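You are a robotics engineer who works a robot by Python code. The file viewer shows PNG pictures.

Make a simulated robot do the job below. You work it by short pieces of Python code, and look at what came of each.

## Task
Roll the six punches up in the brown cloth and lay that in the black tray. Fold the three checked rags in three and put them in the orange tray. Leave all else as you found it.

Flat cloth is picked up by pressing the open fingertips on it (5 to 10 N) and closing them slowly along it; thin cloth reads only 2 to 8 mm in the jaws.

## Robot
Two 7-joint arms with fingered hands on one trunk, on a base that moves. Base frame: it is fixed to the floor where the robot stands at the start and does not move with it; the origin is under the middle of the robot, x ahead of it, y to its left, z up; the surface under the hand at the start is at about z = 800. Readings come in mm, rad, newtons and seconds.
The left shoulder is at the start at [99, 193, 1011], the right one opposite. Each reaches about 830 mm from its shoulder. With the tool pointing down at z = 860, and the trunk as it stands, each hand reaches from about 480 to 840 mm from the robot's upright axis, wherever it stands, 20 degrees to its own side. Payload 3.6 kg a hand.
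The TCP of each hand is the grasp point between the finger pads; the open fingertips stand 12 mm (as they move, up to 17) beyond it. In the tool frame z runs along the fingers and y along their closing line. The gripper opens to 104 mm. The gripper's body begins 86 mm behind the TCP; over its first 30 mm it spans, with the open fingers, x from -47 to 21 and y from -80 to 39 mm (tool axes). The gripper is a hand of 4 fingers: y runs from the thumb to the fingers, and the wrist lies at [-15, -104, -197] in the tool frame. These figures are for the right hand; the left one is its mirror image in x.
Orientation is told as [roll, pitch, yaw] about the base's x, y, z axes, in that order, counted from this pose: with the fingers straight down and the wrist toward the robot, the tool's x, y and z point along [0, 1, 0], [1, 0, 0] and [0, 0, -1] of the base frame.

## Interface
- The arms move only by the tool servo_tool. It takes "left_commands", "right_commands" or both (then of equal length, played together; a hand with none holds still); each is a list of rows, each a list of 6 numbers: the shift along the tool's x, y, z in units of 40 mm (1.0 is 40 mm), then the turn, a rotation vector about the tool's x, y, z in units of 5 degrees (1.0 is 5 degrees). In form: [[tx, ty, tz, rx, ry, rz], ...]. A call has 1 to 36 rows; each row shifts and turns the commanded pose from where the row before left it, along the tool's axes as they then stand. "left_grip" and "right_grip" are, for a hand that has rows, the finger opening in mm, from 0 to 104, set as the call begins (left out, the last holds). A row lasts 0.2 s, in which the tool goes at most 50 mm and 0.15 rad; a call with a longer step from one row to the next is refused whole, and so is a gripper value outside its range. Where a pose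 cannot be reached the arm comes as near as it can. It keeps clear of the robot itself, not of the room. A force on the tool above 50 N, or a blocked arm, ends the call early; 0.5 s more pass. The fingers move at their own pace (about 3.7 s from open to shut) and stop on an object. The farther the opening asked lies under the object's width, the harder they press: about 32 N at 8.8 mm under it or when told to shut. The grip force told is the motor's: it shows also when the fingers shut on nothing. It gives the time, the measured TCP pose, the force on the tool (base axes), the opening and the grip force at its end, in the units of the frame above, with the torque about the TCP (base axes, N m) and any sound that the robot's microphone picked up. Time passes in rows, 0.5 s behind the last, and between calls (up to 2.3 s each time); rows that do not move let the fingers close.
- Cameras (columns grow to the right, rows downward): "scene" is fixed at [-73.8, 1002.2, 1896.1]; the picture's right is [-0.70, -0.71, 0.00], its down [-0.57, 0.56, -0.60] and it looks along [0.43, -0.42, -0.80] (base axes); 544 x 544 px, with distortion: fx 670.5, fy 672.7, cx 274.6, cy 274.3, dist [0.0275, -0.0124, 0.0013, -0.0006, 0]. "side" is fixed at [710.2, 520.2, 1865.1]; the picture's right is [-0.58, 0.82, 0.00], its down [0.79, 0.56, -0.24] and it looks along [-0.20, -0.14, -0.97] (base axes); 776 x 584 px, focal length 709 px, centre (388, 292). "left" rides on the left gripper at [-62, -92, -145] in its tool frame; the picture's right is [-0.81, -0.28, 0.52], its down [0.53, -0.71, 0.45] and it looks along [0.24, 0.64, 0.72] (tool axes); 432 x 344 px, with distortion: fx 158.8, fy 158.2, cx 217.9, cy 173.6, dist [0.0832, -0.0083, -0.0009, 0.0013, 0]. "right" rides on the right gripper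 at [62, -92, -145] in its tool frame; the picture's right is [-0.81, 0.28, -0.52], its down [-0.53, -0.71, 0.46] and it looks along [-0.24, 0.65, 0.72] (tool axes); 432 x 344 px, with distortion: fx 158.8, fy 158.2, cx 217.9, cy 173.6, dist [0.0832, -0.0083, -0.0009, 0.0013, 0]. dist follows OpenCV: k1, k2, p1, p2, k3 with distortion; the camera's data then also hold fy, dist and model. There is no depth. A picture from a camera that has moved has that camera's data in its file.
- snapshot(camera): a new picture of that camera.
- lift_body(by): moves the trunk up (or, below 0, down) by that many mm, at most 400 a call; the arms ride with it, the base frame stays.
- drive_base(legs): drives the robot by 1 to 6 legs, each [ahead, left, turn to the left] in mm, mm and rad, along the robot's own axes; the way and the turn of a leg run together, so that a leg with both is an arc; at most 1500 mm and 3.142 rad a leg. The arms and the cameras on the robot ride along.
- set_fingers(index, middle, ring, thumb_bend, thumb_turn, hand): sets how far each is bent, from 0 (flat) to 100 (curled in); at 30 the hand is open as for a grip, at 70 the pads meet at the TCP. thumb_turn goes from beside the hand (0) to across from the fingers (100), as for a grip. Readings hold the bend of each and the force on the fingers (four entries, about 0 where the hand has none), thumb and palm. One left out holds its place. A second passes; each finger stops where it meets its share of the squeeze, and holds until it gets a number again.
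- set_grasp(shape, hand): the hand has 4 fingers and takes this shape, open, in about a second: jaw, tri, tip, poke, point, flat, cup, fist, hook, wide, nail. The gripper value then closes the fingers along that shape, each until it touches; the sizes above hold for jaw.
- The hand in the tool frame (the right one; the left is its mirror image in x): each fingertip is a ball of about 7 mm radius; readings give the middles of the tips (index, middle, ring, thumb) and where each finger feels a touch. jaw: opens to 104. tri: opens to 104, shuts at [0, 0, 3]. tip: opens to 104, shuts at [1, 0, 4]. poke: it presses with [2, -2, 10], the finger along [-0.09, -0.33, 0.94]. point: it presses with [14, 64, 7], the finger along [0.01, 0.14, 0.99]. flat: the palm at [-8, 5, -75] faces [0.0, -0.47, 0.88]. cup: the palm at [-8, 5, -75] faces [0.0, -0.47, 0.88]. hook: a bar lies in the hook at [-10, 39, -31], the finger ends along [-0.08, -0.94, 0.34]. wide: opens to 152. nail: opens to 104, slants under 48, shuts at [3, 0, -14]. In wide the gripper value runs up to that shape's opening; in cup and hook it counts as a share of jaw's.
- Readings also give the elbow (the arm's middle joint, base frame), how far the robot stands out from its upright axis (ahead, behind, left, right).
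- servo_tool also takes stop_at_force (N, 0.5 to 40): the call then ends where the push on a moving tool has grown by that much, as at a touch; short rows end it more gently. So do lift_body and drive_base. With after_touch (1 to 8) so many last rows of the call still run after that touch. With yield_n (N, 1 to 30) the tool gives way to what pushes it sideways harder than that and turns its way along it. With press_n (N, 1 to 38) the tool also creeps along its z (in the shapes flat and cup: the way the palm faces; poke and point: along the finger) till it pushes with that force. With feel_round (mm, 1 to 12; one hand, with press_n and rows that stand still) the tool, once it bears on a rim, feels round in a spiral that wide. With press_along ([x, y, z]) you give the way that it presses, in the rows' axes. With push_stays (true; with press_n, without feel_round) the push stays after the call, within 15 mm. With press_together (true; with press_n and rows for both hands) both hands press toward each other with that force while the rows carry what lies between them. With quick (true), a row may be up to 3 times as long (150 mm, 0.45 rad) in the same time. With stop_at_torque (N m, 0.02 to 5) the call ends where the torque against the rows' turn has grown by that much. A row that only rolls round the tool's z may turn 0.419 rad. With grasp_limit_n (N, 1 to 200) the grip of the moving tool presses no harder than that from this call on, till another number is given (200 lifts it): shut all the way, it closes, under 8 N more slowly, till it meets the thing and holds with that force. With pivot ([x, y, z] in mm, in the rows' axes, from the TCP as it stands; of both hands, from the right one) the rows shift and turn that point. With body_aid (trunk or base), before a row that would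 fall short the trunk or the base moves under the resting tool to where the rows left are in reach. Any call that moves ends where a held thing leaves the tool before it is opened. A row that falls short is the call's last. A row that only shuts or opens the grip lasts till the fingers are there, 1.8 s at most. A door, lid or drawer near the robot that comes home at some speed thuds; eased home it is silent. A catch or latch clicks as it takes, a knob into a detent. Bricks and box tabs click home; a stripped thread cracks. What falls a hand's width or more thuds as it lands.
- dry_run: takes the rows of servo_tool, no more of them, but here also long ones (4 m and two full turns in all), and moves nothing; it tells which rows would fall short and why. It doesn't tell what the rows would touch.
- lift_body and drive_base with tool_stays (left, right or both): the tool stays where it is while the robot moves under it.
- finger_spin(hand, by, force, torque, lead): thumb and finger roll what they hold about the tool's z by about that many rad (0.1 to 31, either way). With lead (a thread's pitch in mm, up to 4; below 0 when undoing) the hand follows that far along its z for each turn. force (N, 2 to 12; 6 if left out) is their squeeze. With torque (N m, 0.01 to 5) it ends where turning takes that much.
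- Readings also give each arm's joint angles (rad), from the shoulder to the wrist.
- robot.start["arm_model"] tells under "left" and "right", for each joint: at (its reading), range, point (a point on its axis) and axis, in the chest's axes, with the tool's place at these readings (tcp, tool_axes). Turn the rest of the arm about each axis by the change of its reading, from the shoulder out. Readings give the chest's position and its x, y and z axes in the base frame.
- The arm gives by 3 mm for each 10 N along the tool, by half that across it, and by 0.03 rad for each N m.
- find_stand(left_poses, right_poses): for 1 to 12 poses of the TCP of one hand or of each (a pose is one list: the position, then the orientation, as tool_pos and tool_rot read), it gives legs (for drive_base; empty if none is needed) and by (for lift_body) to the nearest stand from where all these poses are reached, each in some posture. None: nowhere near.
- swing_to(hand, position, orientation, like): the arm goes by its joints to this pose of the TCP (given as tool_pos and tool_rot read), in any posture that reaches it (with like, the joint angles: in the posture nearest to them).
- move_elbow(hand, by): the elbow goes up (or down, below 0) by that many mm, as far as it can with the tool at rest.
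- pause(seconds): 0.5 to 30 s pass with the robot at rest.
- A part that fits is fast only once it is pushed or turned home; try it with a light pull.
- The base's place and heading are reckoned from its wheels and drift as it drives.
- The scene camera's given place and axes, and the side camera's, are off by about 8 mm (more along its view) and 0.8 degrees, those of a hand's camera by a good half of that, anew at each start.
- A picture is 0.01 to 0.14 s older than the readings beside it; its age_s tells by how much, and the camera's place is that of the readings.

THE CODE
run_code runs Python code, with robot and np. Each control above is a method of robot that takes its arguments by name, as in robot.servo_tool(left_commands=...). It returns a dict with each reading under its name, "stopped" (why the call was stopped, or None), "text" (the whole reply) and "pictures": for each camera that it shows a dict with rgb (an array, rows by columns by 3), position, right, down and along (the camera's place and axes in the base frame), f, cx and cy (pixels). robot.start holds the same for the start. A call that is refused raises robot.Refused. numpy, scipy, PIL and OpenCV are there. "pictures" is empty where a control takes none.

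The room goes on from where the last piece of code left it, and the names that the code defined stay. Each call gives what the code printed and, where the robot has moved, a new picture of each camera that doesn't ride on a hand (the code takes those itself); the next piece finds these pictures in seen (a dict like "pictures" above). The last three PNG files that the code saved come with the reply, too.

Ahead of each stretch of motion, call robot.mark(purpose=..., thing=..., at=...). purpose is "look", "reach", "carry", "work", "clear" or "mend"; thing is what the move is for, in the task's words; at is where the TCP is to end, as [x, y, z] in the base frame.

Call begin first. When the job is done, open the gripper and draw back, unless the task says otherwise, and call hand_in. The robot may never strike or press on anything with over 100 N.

Request:
begin()

```text
The code runs in /workdir/runs/start0.
time_s: 0.0
left_tool_pos: [359.8, 431.7, 1021.7]
left_tool_rot: [0.0, -0.002, 0.0]
left_wrist_force: [0.0, 0.0, 0.0]
left_wrist_torque: [0.0, 0.0, 0.0]
left_gripper_width: 103.7
left_grasp_force: 0.0
left_shape: jaw
left_bend: [30.0, 30.0, 30.0, 30.0, 97.0]
left_finger forces: [0.0, 0.1, 0.0, 0.0, 0.0, 0.1]
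left_fingertips: [[-6.5, 58.6, 3.0], [10.7, 58.5, 3.2], [27.3, 59.9, 0.1], [-0.4, -59.4, 2.5]]
left_joint angles: [-0.628, 1.368, 2.11, 2.044, 1.721, -1.709, 0.3]
left_elbow: [58.0, 503.0, 1015.0]
right_tool_pos: [414.6, 69.0, 1007.4]
right_tool_rot: [0.0, 0.0, 0.0]
right_wrist_force: [0.0, 0.0, 0.0]
right_wrist_torque: [0.0, 0.0, 0.0]
right_gripper_width: 103.7
right_grasp_force: 0.1
right_shape: jaw
right_bend: [30.0, 30.0, 30.0, 30.0, 97.0]
right_finger forces: [0.0, 0.0, 0.0, 0.0, 0.0, 0.0]
right_fingertips: [[6.0, 58.5, 3.4], [-10.6, 58.7, 3.6], [-27.6, 58.9, -0.5], [-0.5, -59.3, 2.0]]
right_joint angles: [2.737, 0.204, -1.358, 1.983, -1.618, 1.791, -1.382]
right_elbow: [367.0, -228.0, 1170.0]
trunk travel left (down, up): [-239.0, 297.0]
robot x, y, heading: [3.0, -1.5, -0.004]
stands out: [490.0, 290.0, 570.0, 290.0]
chest position: [82.6, -0.0, 1023.6]
chest axes: [[0.7951, 0.0, -0.6064], [0.0, 1.0, 0.0], [0.6064, 0.0, 0.7951]]
at 0 s; pictures: scene, side
```

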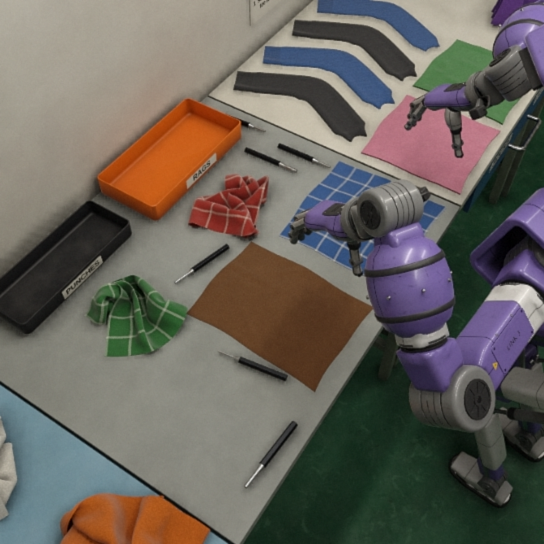

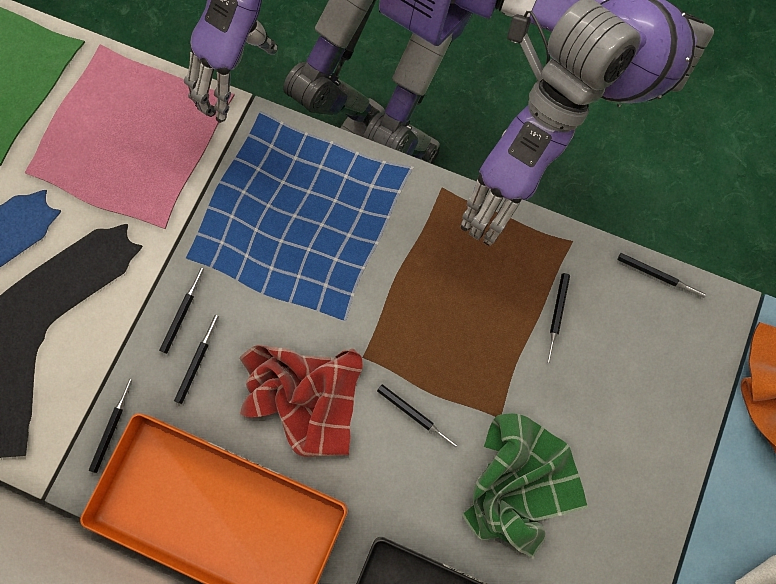

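```python
import numpy as np, cv2, json
from PIL import Image
print(robot.start.keys())
for k,v in robot.start.items():
    if k not in('pictures','text'): print(k, v)
for c,p in robot.start['pictures'].items():
    print(c,{k:(v if k!='rgb' else v.shape) for k,v in p.items()})
print([m for m in dir(robot) if not m.startswith('_')])
def save(img,name,scale=1):
    im=Image.fromarray(img)
    if scale!=1: im=im.resize((int(im.width*scale),int(im.height*scale)),Image.LANCZOS)
    im.save(name)
save(robot.start['pictures']['side']['rgb'],'side0.png',2)
save(robot.start['pictures']['scene']['rgb'],'scene0.png',2.5)
```

```text
dict_keys(['stopped', 'text', 'time_s', 'left_tool_pos', 'left_tool_rot', 'left_wrist_force', 'left_wrist_torque', 'left_gripper_width', 'left_grasp_force', 'left_shape', 'left_bend', 'left_finger forces', 'left_fingertips', 'left_joint angles', 'left_elbow', 'right_tool_pos', 'right_tool_rot', 'right_wrist_force', 'right_wrist_torque', 'right_gripper_width', 'right_grasp_force', 'right_shape', 'right_bend', 'right_finger forces', 'right_fingertips', 'right_joint angles', 'right_elbow', 'trunk travel left (down, up)', 'robot x, y, heading', 'stands out', 'chest position', 'chest axes', 'pictures', 'arm_model'])
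stopped None
time_s 0.0
left_tool_pos [359.8, 431.7, 1021.7]
left_tool_rot [0.0, -0.002, 0.0]
left_wrist_force [0.0, 0.0, 0.0]
left_wrist_torque [0.0, 0.0, 0.0]
left_gripper_width 103.7
left_grasp_force 0.0
left_shape jaw
left_bend [30.0, 30.0, 30.0, 30.0, 97.0]
left_finger forces [0.0, 0.1, 0.0, 0.0, 0.0, 0.1]
left_fingertips [[-6.5, 58.6, 3.0], [10.7, 58.5, 3.2], [27.3, 59.9, 0.1], [-0.4, -59.4, 2.5]]
left_joint angles [-0.628, 1.368, 2.11, 2.044, 1.721, -1.709, 0.3]
left_elbow [58.0, 503.0, 1015.0]
right_tool_pos [414.6, 69.0, 1007.4]
right_tool_rot [0.0, 0.0, 0.0]
right_wrist_force [0.0, 0.0, 0.0]
right_wrist_torque [0.0, 0.0, 0.0]
right_gripper_width 103.7
right_grasp_force 0.1
right_shape jaw
right_bend [30.0, 30.0, 30.0, 30.0, 97.0]
right_finger forces [0.0, 0.0, 0.0, 0.0, 0.0, 0.0]
right_fingertips [[6.0, 58.5, 3.4], [-10.6, 58.7, 3.6], [-27.6, 58.9, -0.5], [-0.5, -59.3, 2.0]]
right_joint angles [2.737, 0.204, -1.358, 1.983, -1.618, 1.791, -1.382]
right_elbow [367.0, -228.0, 1170.0]
trunk travel left (down, up) [-239.0, 297.0]
robot x, y, heading [3.0, -1.5, -0.004]
stands out [490.0, 290.0, 570.0, 290.0]
chest position [82.6, -0.0, 1023.6]
chest axes [[0.7951, 0.0, -0.6064], [0.0, 1.0, 0.0], [0.6064, 0.0, 0.7951]]
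arm_model {'left': {'at': [-0.62762, 1.36851, 2.1108, 2.04413, 1.72072, -1.70833, 0.30037], 'range': [[-1.15192, 2.96706], [-0.40143, 2.56563], [-2.56563, 2.56563], [0.03491, 2.51327], [-2.86234, 2.86234], [-2.00713, 2.00713], [-3.00197, 3.00197]], 'point': [[20.0, 124.6, 0.0], [20.0, 192.6, 0.0], [9.0, 284.3, -15.2], [-14.5, 503.3, -22.1], [-5.3, 504.0, 74.1], [18.7, 446.5, 259.8], [71.7, 446.6, 245.0]], 'axis': [[0.0, -1.0, 0.0], [0.8094, 0.0, -0.5872], [0.1179, -0.9796, 0.1626], [0.99, 0.1032, -0.096], [-0.1226, 0.2933, -0.9481], [-0.079, -0.9552, -0.2852], [-0.9632, -0.0006, 0.2689]], 'slides': [False, False, False, False, False, False, False], 'tcp': [221.5, 431.7, 166.6], 'tool_axes': [[-0.0005, 1.0, 0.0003], [0.7944, 0.0002, 0.6074], [0.6074, 0.0006, -0.7944]]}, 'right': {'at': [2.7365, 0.20403, -1.35874, 1.98269, -1.6174, 1.79071, -1.38195], 'range': [[-1.15192, 2.96706], [-0.40143, 2.56563], [-2.56563, 2.56563], [0.03491, 2.51327], [-2.86234, 2.86234], [-2.00713, 2.00713], [-3.00197, 3.00197]], 'point': [[20.0, -124.6, 0.0], [20.0, -192.6, 0.0], [56.1, -211.6, 84.2], [137.0, -227.9, 288.5], [122.0, -133.8, 304.8], [71.1, 53.8, 281.8], [124.0, 53.9, 267.0]], 'axis': [[0.0, -1.0, 0.0], [0.9191, 0.0, -0.3941], [0.3859, -0.2027, 0.9], [-0.9153, -0.2061, 0.3461], [-0.2602, 0.9584, -0.1174], [-0.2644, -0.1877, -0.946], [0.963, 0.0008, -0.2694]], 'slides': [False, False, False, False, False, False, False], 'tcp': [273.8, 69.0, 188.5], 'tool_axes': [[-0.0008, 1.0, 0.0002], [0.7947, 0.0005, 0.607], [0.607, 0.0006, -0.7947]]}}
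scene {'position': array([ -73.8, 1002.2, 1896.1]), 'right': array([-0.7035, -0.7107,  0.    ]), 'down': array([-0.5686,  0.5628, -0.6   ]), 'along': array([ 0.4264, -0.422 , -0.8   ]), 'f': 670.5, 'cx': 274.6, 'cy': 274.3, 'fy': 672.7, 'dist': array([ 0.0275, -0.0124,  0.0013, -0.0006,  0.    ]), 'model': 'radial', 'age_s': 0.123, 'rgb': (544, 544, 3)}
right {'position': array([ 322.9,  130.9, 1151.7]), 'right': array([ 0.2744, -0.8101,  0.5181]), 'down': array([-0.7119, -0.5333, -0.4568]), 'along': array([ 0.6464, -0.2435, -0.7231]), 'f': 158.8, 'cx': 217.9, 'cy': 173.6, 'fy': 158.2, 'dist': array([ 0.0832, -0.0083, -0.0009,  0.0013,  0.    ]), 'model': 'radial', 'age_s': 0.109, 'rgb': (344, 432, 3)}
left {'position': array([ 267.5,  368.5, 1167. ]), 'right': array([-0.2735, -0.8106, -0.5178]), 'down': array([-0.7123,  0.5324, -0.4573]), 'along': array([ 0.6465,  0.2438, -0.7229]), 'f': 158.8, 'cx': 217.9, 'cy': 173.6, 'fy': 158.2, 'dist': array([ 0.0832, -0.0083, -0.0009,  0.0013,  0.    ]), 'model': 'radial', 'age_s': 0.113, 'rgb': (344, 432, 3)}
side {'position': array([ 710.2,  520.2, 1865.1]), 'right': array([-0.5779,  0.8161,  0.    ]), 'down': array([ 0.7913,  0.5603, -0.2449]), 'along': array([-0.1999, -0.1415, -0.9695]), 'f': 709.3, 'cx': 388.0, 'cy': 292.0, 'age_s': 0.118, 'rgb': (584, 776, 3)}
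['Refused', 'start']
at 0 s; pictures: side0.png, scene0.png
```

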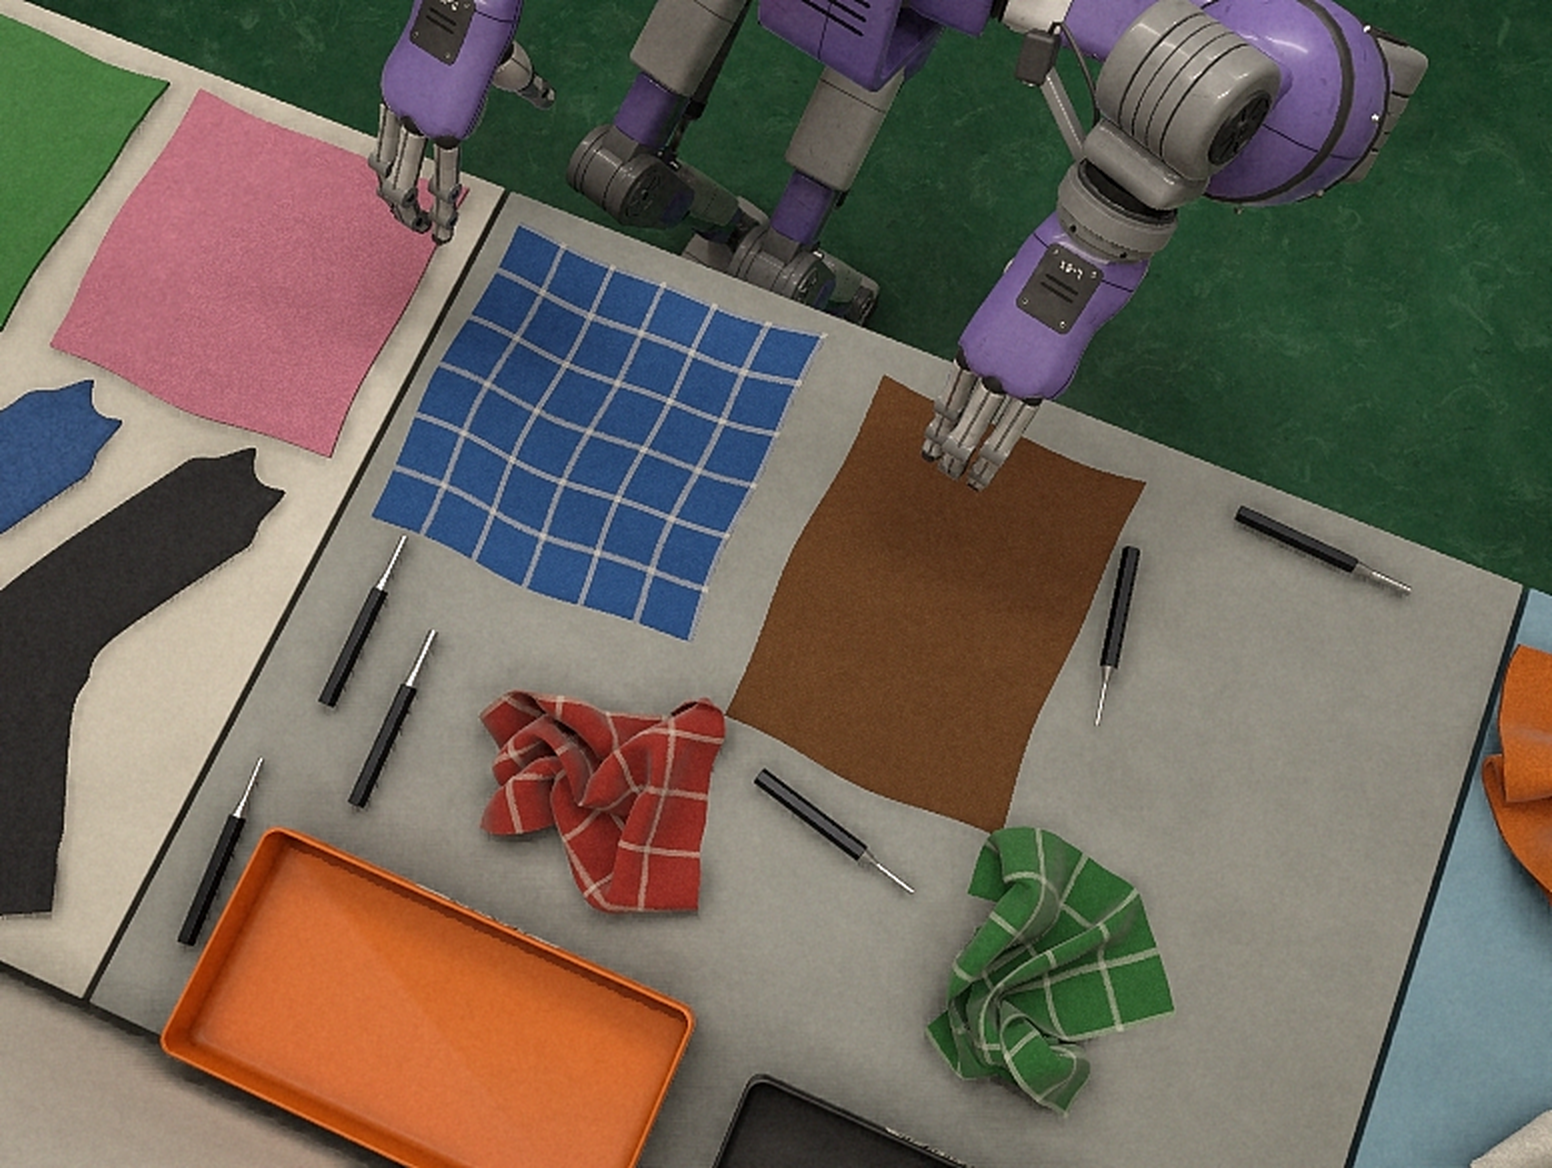

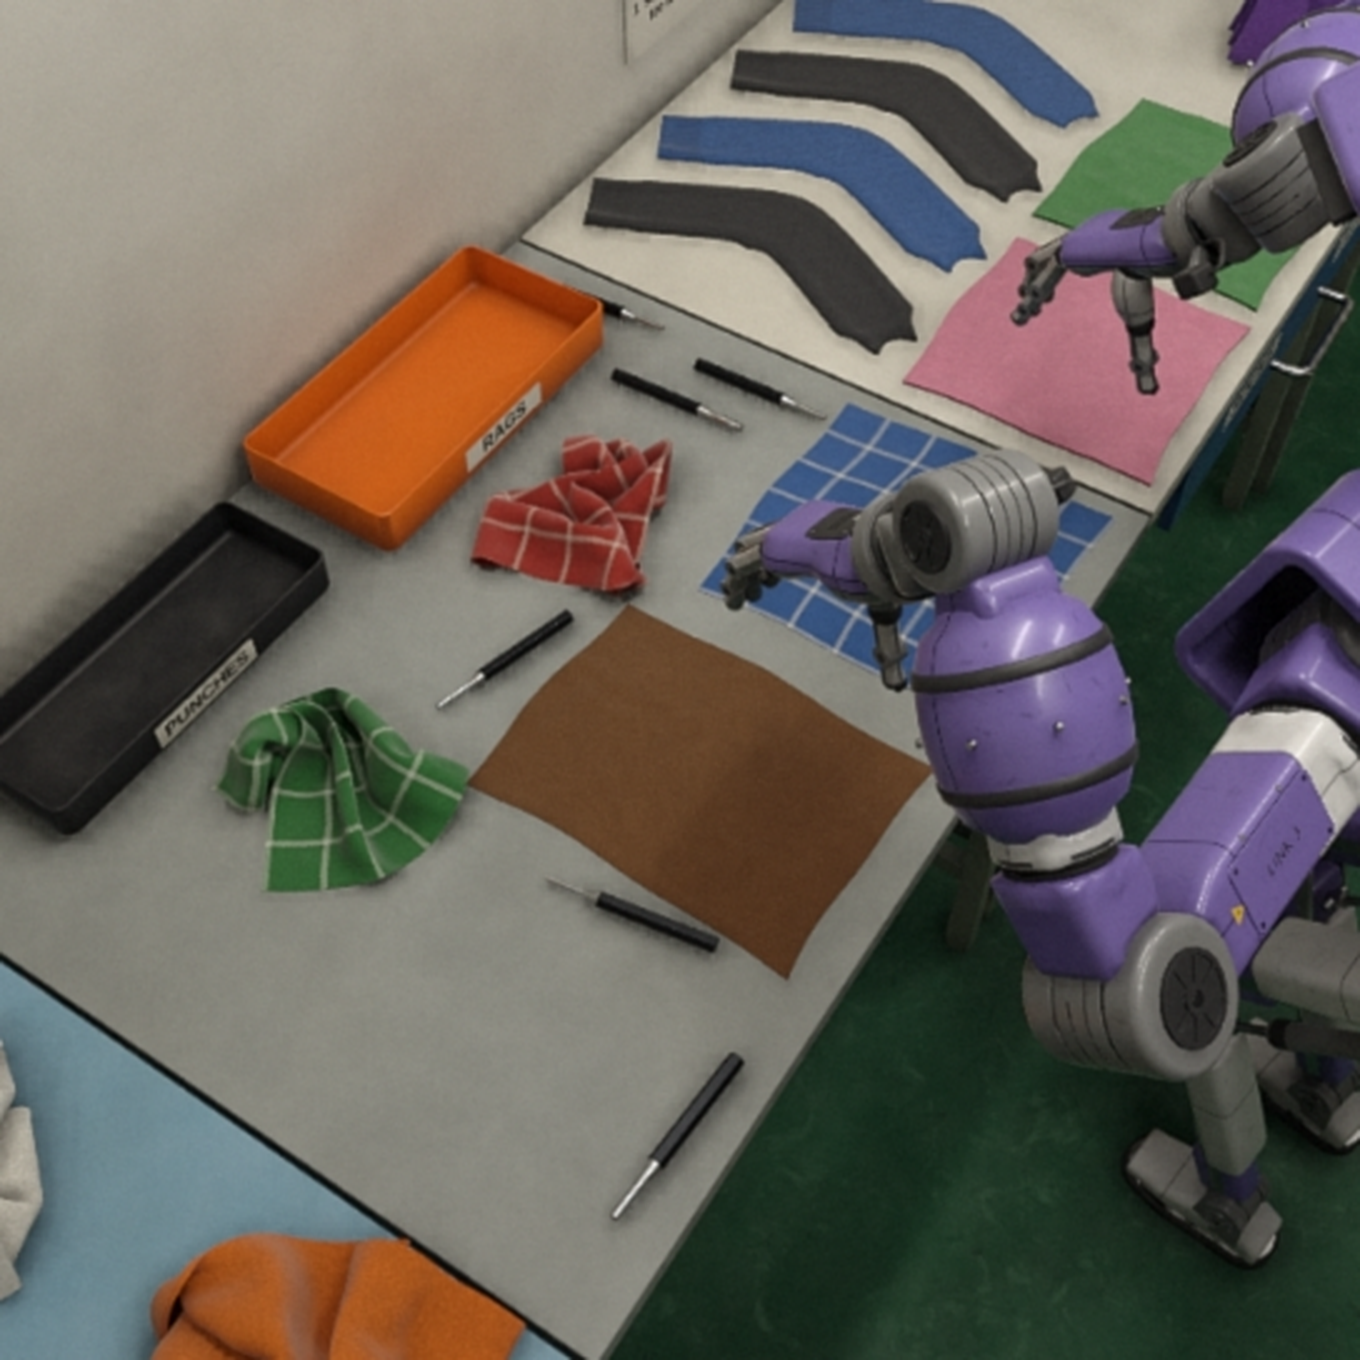

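```python
from PIL import ImageDraw
from scipy.spatial.transform import Rotation as Rot
def proj(p,P):
    P=np.asarray(P,float); d=P-np.asarray(p['position'])
    x=d@np.asarray(p['right']); y=d@np.asarray(p['down']); z=d@np.asarray(p['along'])
    x=x/z;y=y/z
    if 'dist' in p and p['dist'] is not None:
        k1,k2,p1,p2,k3=p['dist']; r2=x*x+y*y
        r2c=np.minimum(r2,4.5)
        rad=1+k1*r2c+k2*r2c*r2c+k3*r2c**3
        x,y=x*rad+2*p1*x*y+p2*(r2+2*x*x), y*rad+p1*(r2+2*y*y)+2*p2*x*y
    u=p['f']*x+p['cx']; v=p.get('fy',p['f'])*y+p['cy']
    u=np.where(z>0,u,-1e4)
    return np.stack([u,v],-1)
def ray(p,u,v):
    K=np.array([[p['f'],0,p['cx']],[0,p.get('fy',p['f']),p['cy']],[0,0,1.]])
    D=np.asarray(p.get('dist',np.zeros(5)),float)
    n=cv2.undistortPointsIter(np.array([[[u,v]]],float),K,D,None,None,(cv2.TERM_CRITERIA_COUNT|cv2.TERM_CRITERIA_EPS,100,1e-9))[0,0]
    d=n[0]*np.asarray(p['right'])+n[1]*np.asarray(p['down'])+np.asarray(p['along'])
    return d/np.linalg.norm(d)
def onz(p,u,v,z=800):
    d=ray(p,u,v); o=np.asarray(p['position']); return o+d*(z-o[2])/d[2]
def tri(obs):
    A=np.zeros((3,3));b=np.zeros(3)
    for p,u,v in obs:
        d=ray(p,u,v);M=np.eye(3)-np.outer(d,d);A+=M;b+=M@np.asarray(p['position'])
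    X=np.linalg.solve(A,b)
    return X,[np.linalg.norm(np.cross(X-p['position'],ray(p,u,v))) for p,u,v in obs]
def ortho(p,x0=200,x1=950,y0=-50,y1=950,z=800,s=1.4,grid=50,name=None,pts=None):
    # up = +x, left = +y
    H=int((x1-x0)*s);W=int((y1-y0)*s)
    xs=x1-(np.arange(H)+.5)/s; ys=y1-(np.arange(W)+.5)/s
    X,Y=np.meshgrid(xs,ys,indexing='ij')
    uv=proj(p,np.stack([X,Y,np.full_like(X,z)],-1)).astype(np.float32)
    o=cv2.remap(p['rgb'],uv[...,0],uv[...,1],cv2.INTER_CUBIC)
    im=Image.fromarray(o)
    if grid:
        d=ImageDraw.Draw(im,'RGBA')
        for x in np.arange(np.ceil(x0/grid)*grid,x1+1,grid):
            r=(x1-x)*s; d.line([0,r,W,r],fill=(255,255,0,70)); d.text((2,r-11),str(int(x)),fill=(255,255,0,255))
        for y in np.arange(np.ceil(y0/grid)*grid,y1+1,grid):
            c=(y1-y)*s; d.line([c,0,c,H],fill=(255,255,0,70)); d.text((c+2,2),str(int(y)),fill=(255,255,0,255))
    if pts is not None:
        d=ImageDraw.Draw(im,'RGBA')
        for q in pts:
            r=(x1-q[0])*s;c=(y1-q[1])*s; d.ellipse([c-3,r-3,c+3,r+3],outline=(0,255,255,255))
    if name: im.save(name)
    return np.array(im)
P0=robot.start['pictures']
ortho(P0['side'],name='o_side.png');ortho(P0['scene'],name='o_scene.png')
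im=np.hstack([P0['left']['rgb'],P0['right']['rgb']]);save(im,'hands.png',2)
S=P0['side'];C=P0['scene']
pairs={'brown nl':((1145,483),(789,978)),'brown nr':((884,376),(931,767)),'brown fr':((726,714),(632,604)),'brown fl':((1000,833),(470,781)),'blue fr':((372,516),(848,404)),'blue fl':((692,640),(700,588)),'blue nr':((521,226),(1111,516)),
'p tip':((1410,591),(615,1217)),'p tip2':((913,891),(439,708)),'green c':((1174,1012),(268,891)),'table':((89,1000),(520,242))}
for k,(a,b) in pairs.items():
    a=(np.array(a)+.5)/2-.5;b=(np.array(b)+.5)/2.5-.5
    X,e=tri([(S,*a),(C,*b)])
    print(k,X.round(1),np.round(e,1),onz(S,*a).round(1),onz(C,*b).round(1))
```

```text
brown nl [265.  558.  815.8] [5.1 5.1] [255.2 554.2 800. ] [272.2 556.3 800. ]
brown nr [310.4 345.  816.4] [7.7 7.7] [299.5 335.4 800. ] [319. 343. 800.]
brown fr [598.4 396.7 808.6] [4.3 4.3] [595.2 392.  800. ] [605.4 396.  800. ]
brown fl [554.1 611.9 814.7] [3.8 3.8] [549.9 609.9 800. ] [564.6 609.9 800. ]
blue fr [632.6  83.5 806.8] [7. 7.] [628.6  73.9 800. ] [638.6  85.7 800. ]
blue fl [568.4 344.1 811.7] [5.5 5.5] [563.9 337.2 800. ] [577.3 342.4 800. ]
blue nr [372.5  30.3 815.3] [7.6 7.6] [363.1  15.5 800. ] [380.5  25.8 800. ]
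p tip [225.3 765.7 824.3] [4.3 4.3] [211.6 767.7 800. ] [234.4 764.2 800. ]
p tip2 [625.4 583.5 813.5] [4.2 4.2] [622.1 580.7 800. ] [636.3 581.9 800. ]
green c [586.9 780.8 811.8] [2.5 2.5] [584.3 781.6 800. ] [595.6 780.5 800. ]
table [1032.2  141.7  797. ] [4.4 4.4] [1029.3  138.8  800. ] [1030.8  148.3  800. ]
at 0 s; pictures: o_side.png, o_scene.png, hands.png
```

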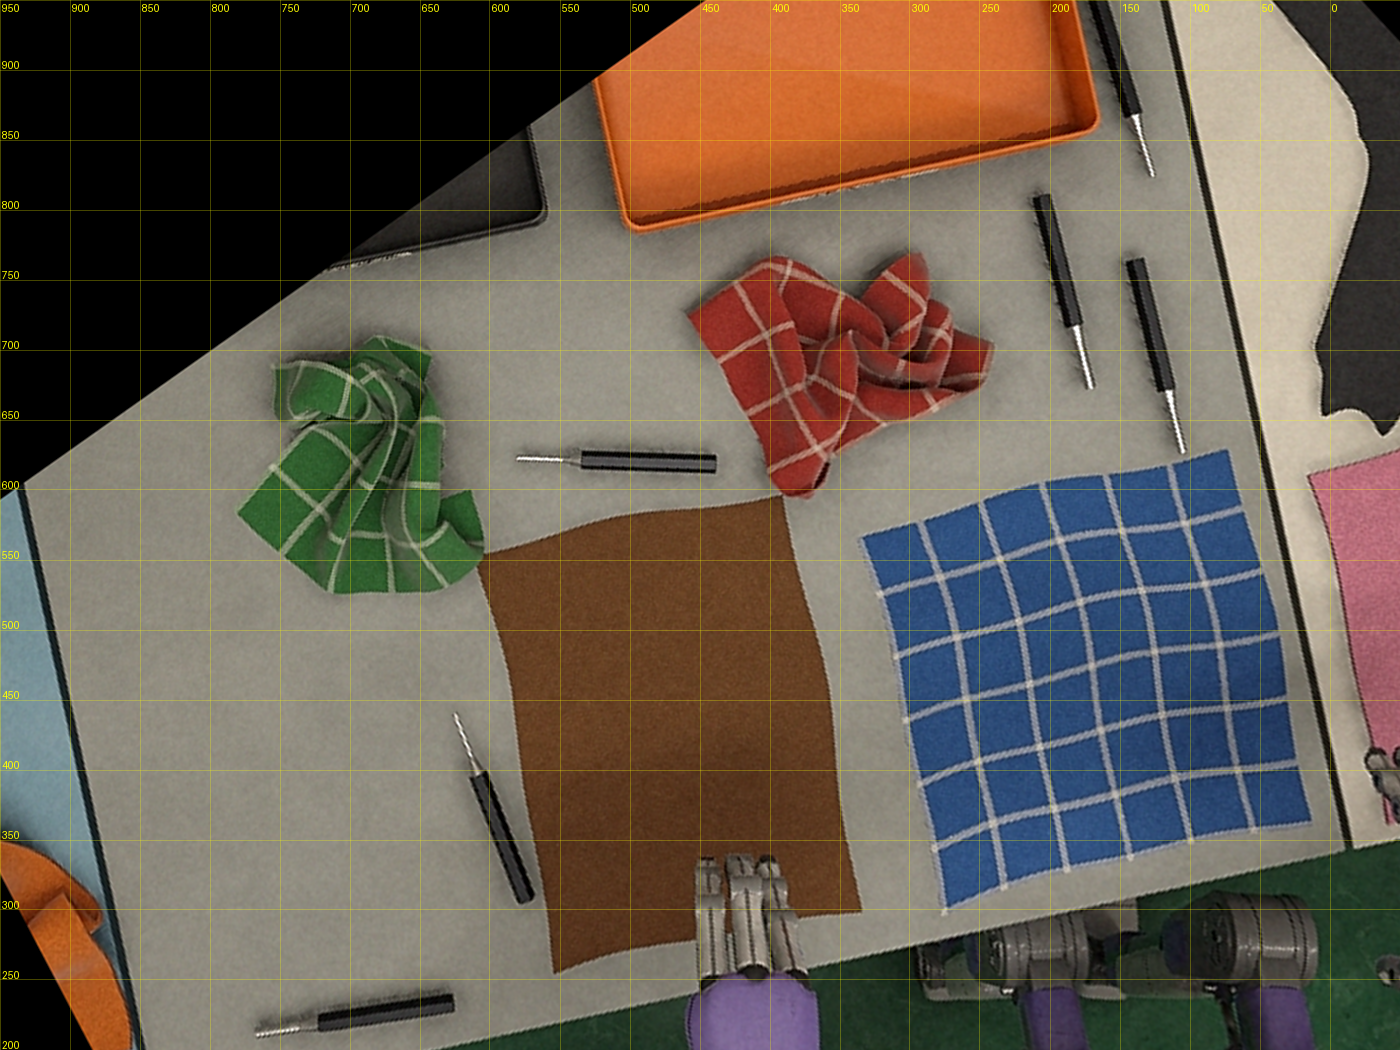

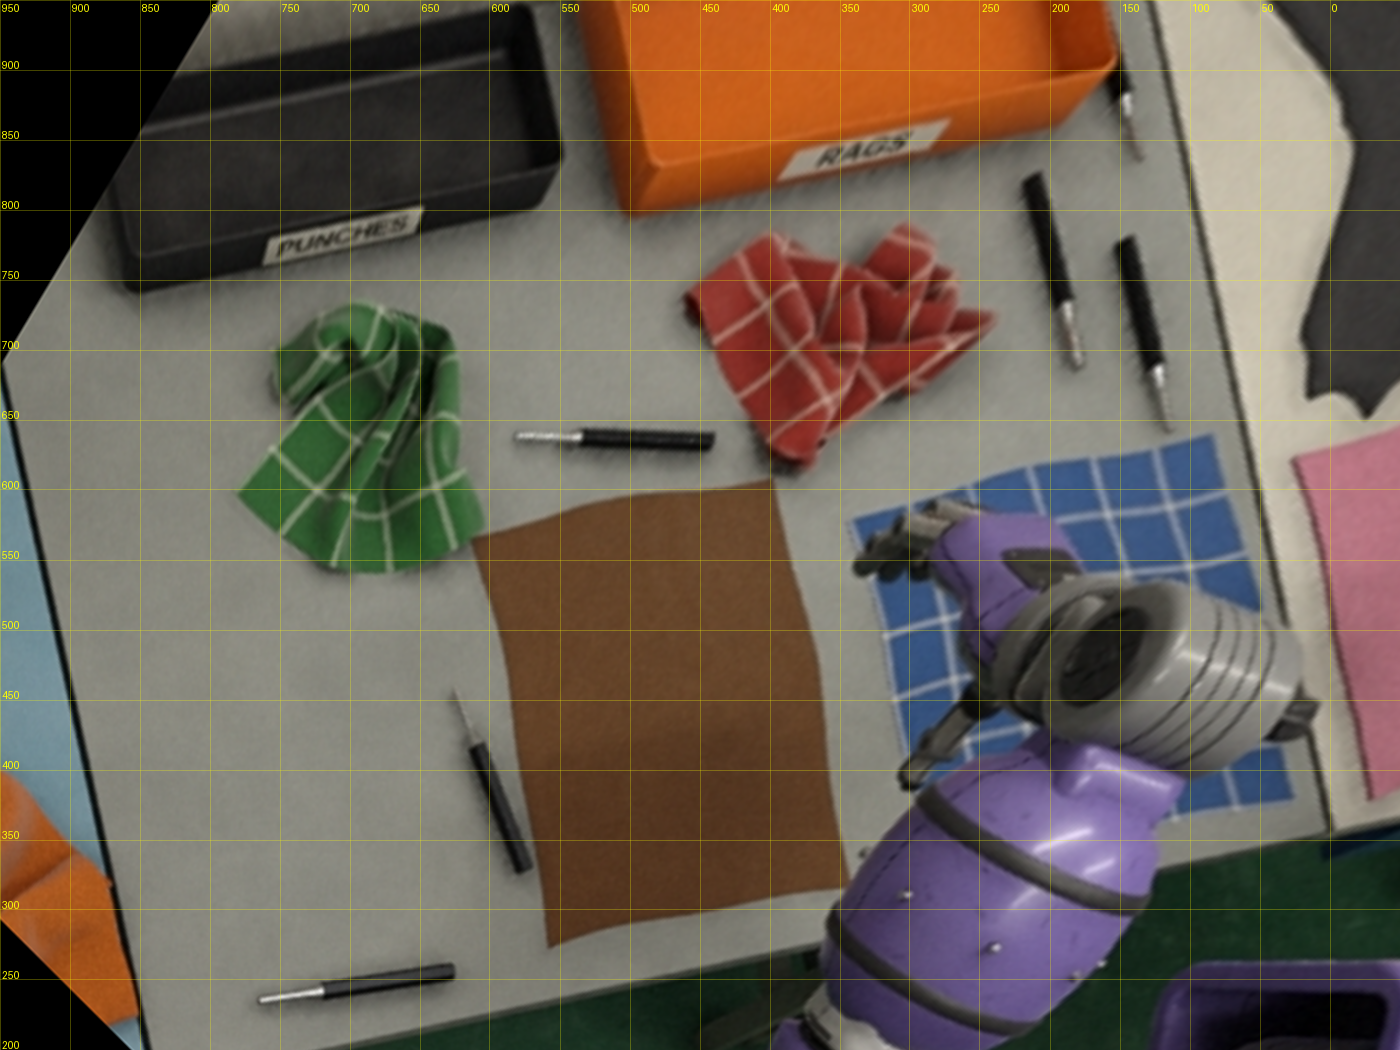

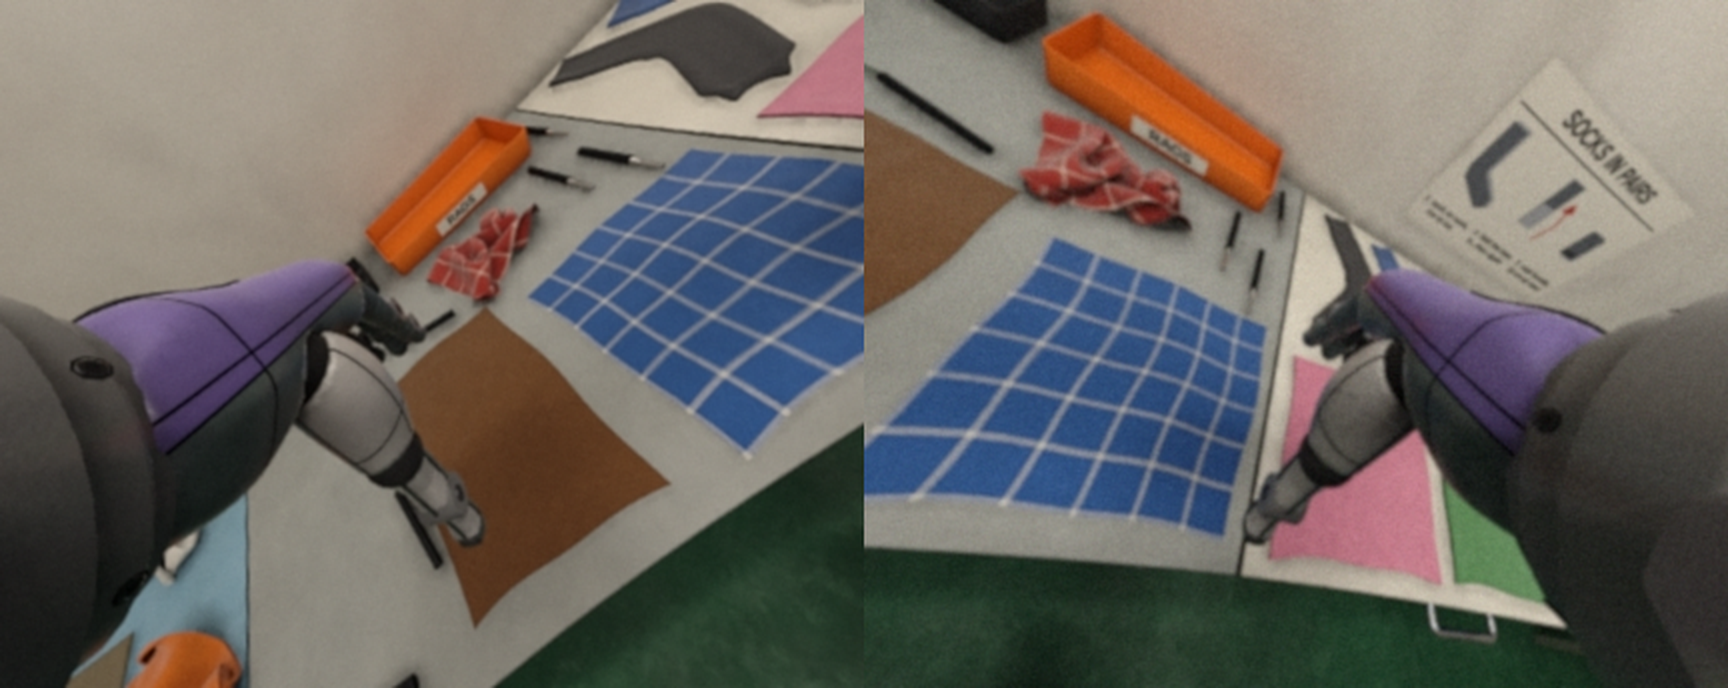

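```python
def avgsnap(cam,n=6):
    ps=[robot.snapshot(camera=cam) for _ in range(n)]
    return ps
r=robot.snapshot(camera='left'); print(r.keys()); print(r['text'][:500])
ortho(P0['left'],name='o_l.png');ortho(P0['right'],name='o_r.png')
```

```text
dict_keys(['stopped', 'text', 'taken', 'pictures'])
taken
at 0 s; pictures: o_l.png, o_r.png
```

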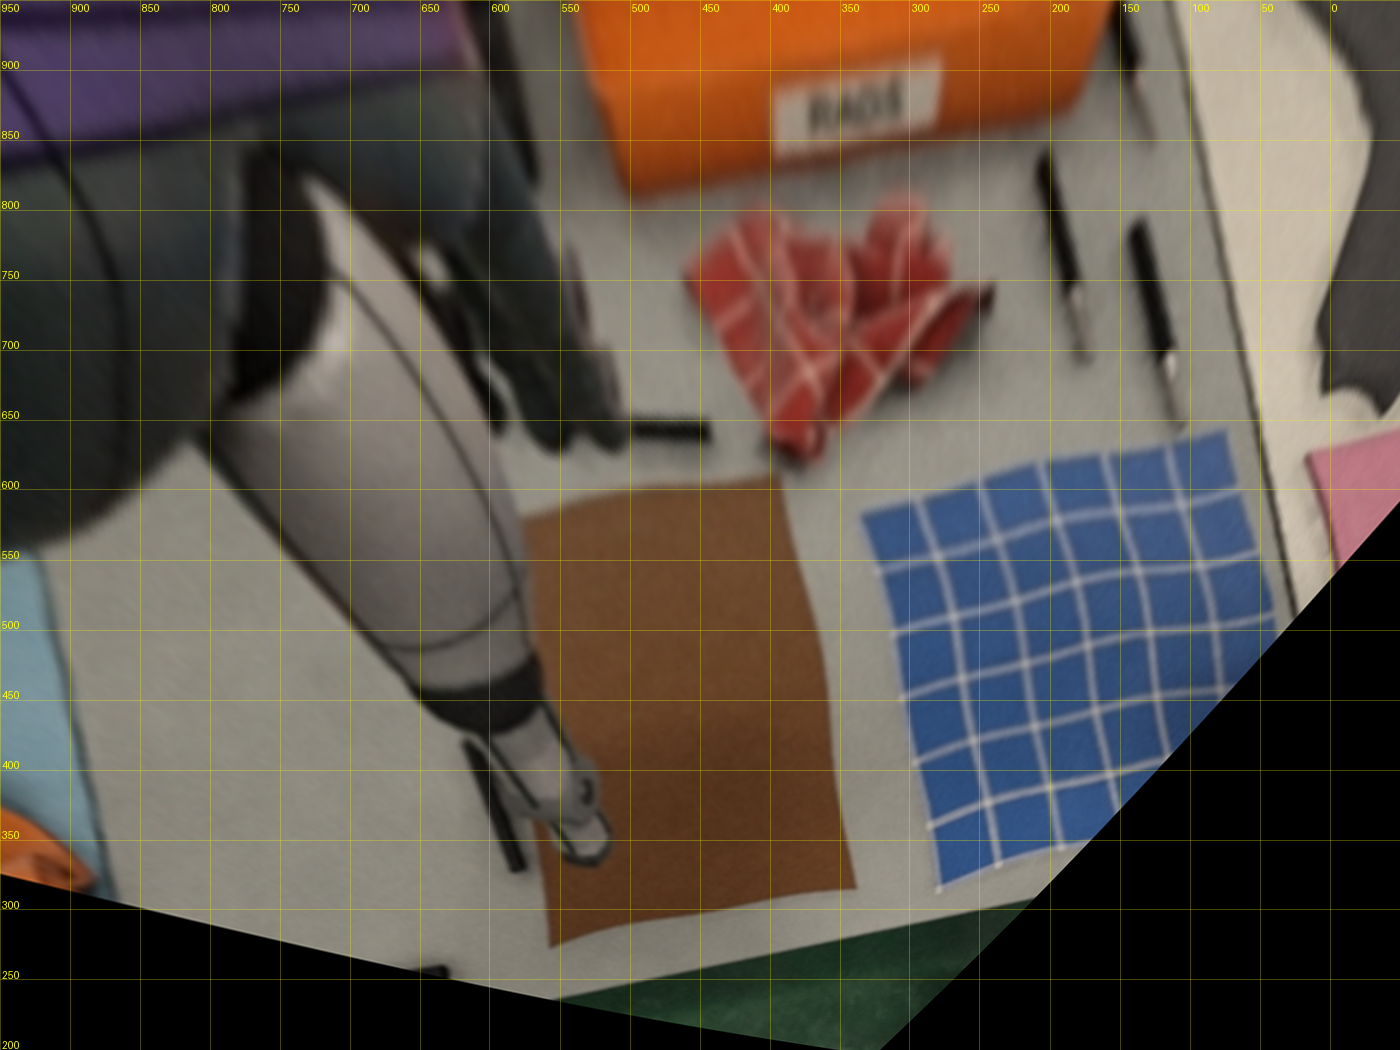

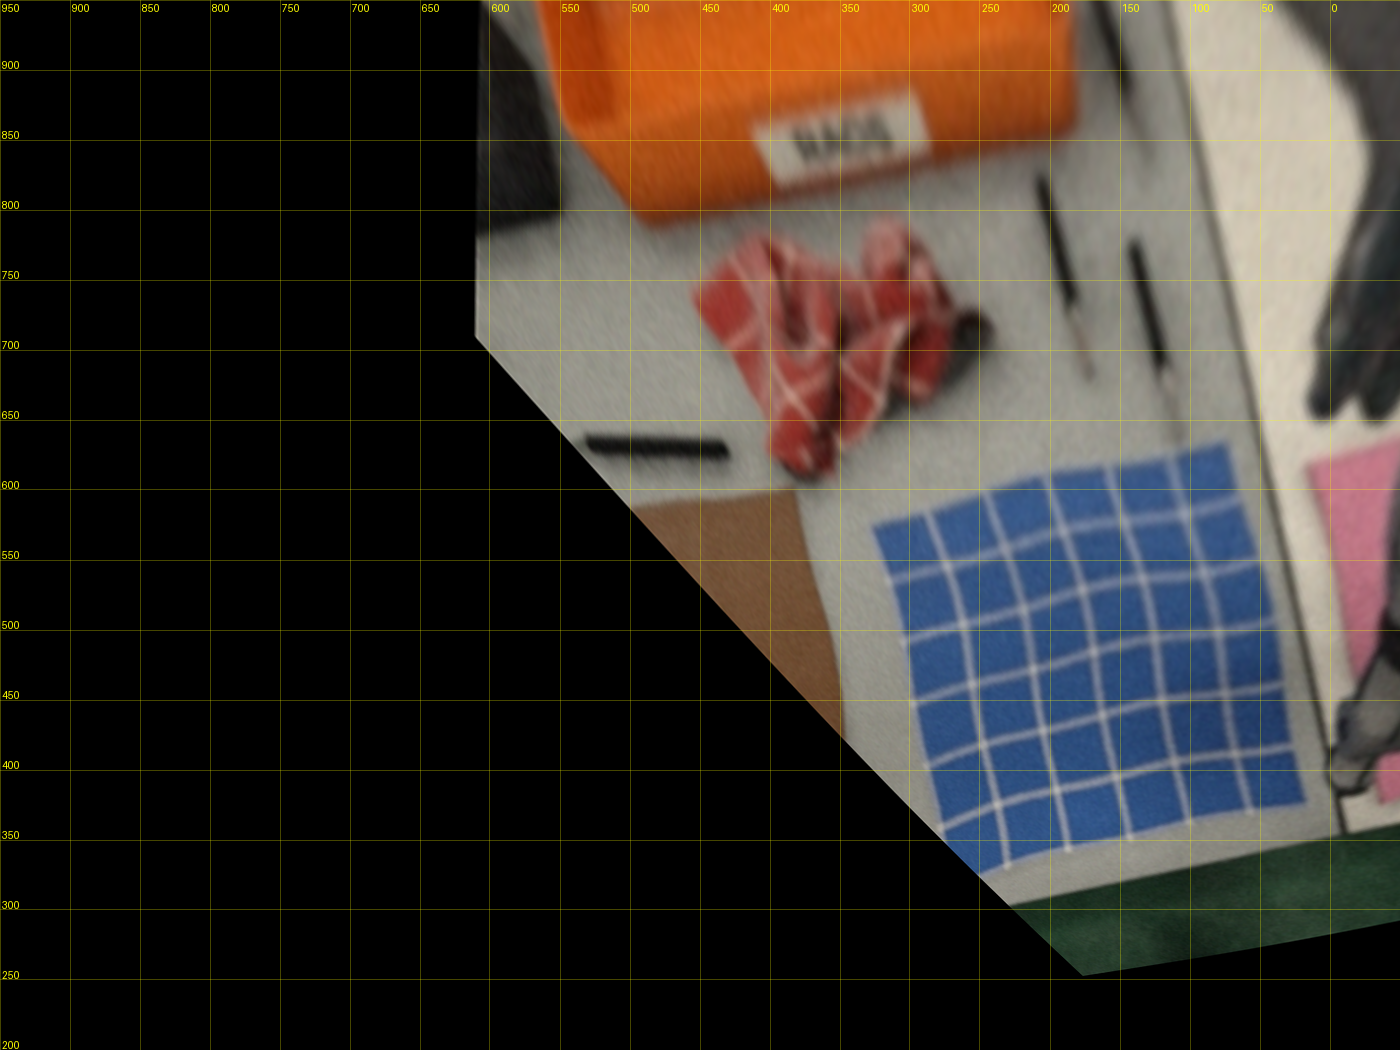

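```python
import time
def snap(cam,n=1):
    ps=[robot.snapshot(camera=cam)['pictures'][cam] for _ in range(n)]
    p=dict(ps[-1])
    if n>1: p['rgb']=np.mean([q['rgb'].astype(np.float32) for q in ps],0).round().astype(np.uint8)
    return p
t=time.time()
A0={c:snap(c,6) for c in ['side','scene','left','right']}
print(time.time()-t, [np.abs(A0[c]['rgb'].astype(int)-P0[c]['rgb']).mean() for c in A0])
def crop(p,u0,v0,u1,v1,s,name=None,pts=None):
    im=Image.fromarray(p['rgb'][v0:v1,u0:u1]).resize((int((u1-u0)*s),int((v1-v0)*s)),Image.BICUBIC)
    if pts is not None:
        d=ImageDraw.Draw(im)
        for q in pts:
            c=(q[0]+.5-u0)*s;r=(q[1]+.5-v0)*s; d.ellipse([c-3,r-3,c+3,r+3],outline=(0,255,255))
    if name: im.save(name)
    return np.array(im)
R0=np.array([[0,1,0],[1,0,0],[0,0,-1.]]).T
def rpy2R(r): return Rot.from_euler('xyz',r).as_matrix()@R0
def R2rpy(R): return Rot.from_matrix(R@R0.T).as_euler('xyz')
def tipsW(st,h): return np.array(st[h+'_tool_pos'])+np.array(st[h+'_fingertips'])@rpy2R(st[h+'_tool_rot']).T
st=robot.start
T=np.vstack([tipsW(st,'left'),tipsW(st,'right')])
a=crop(A0['side'],160,0,320,140,5,pts=proj(A0['side'],T));b=crop(A0['side'],420,130,580,270,5,pts=proj(A0['side'],T))
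c=crop(A0['scene'],380,60,540,200,5,pts=proj(A0['scene'],T));d=crop(A0['scene'],260,160,420,300,5,pts=proj(A0['scene'],T))
save(np.vstack([np.hstack([a,b]),np.hstack([c,d])]),'tips.png')
crop(A0['side'],220,320,620,580,4,'rags.png');
```

```text
6.6083526611328125 [np.float64(2.0705077849173845), np.float64(0.9720063347029988), np.float64(5.51755625538329), np.float64(13.46818026844674)]
at 0 s; pictures: tips.png, rags.png
```

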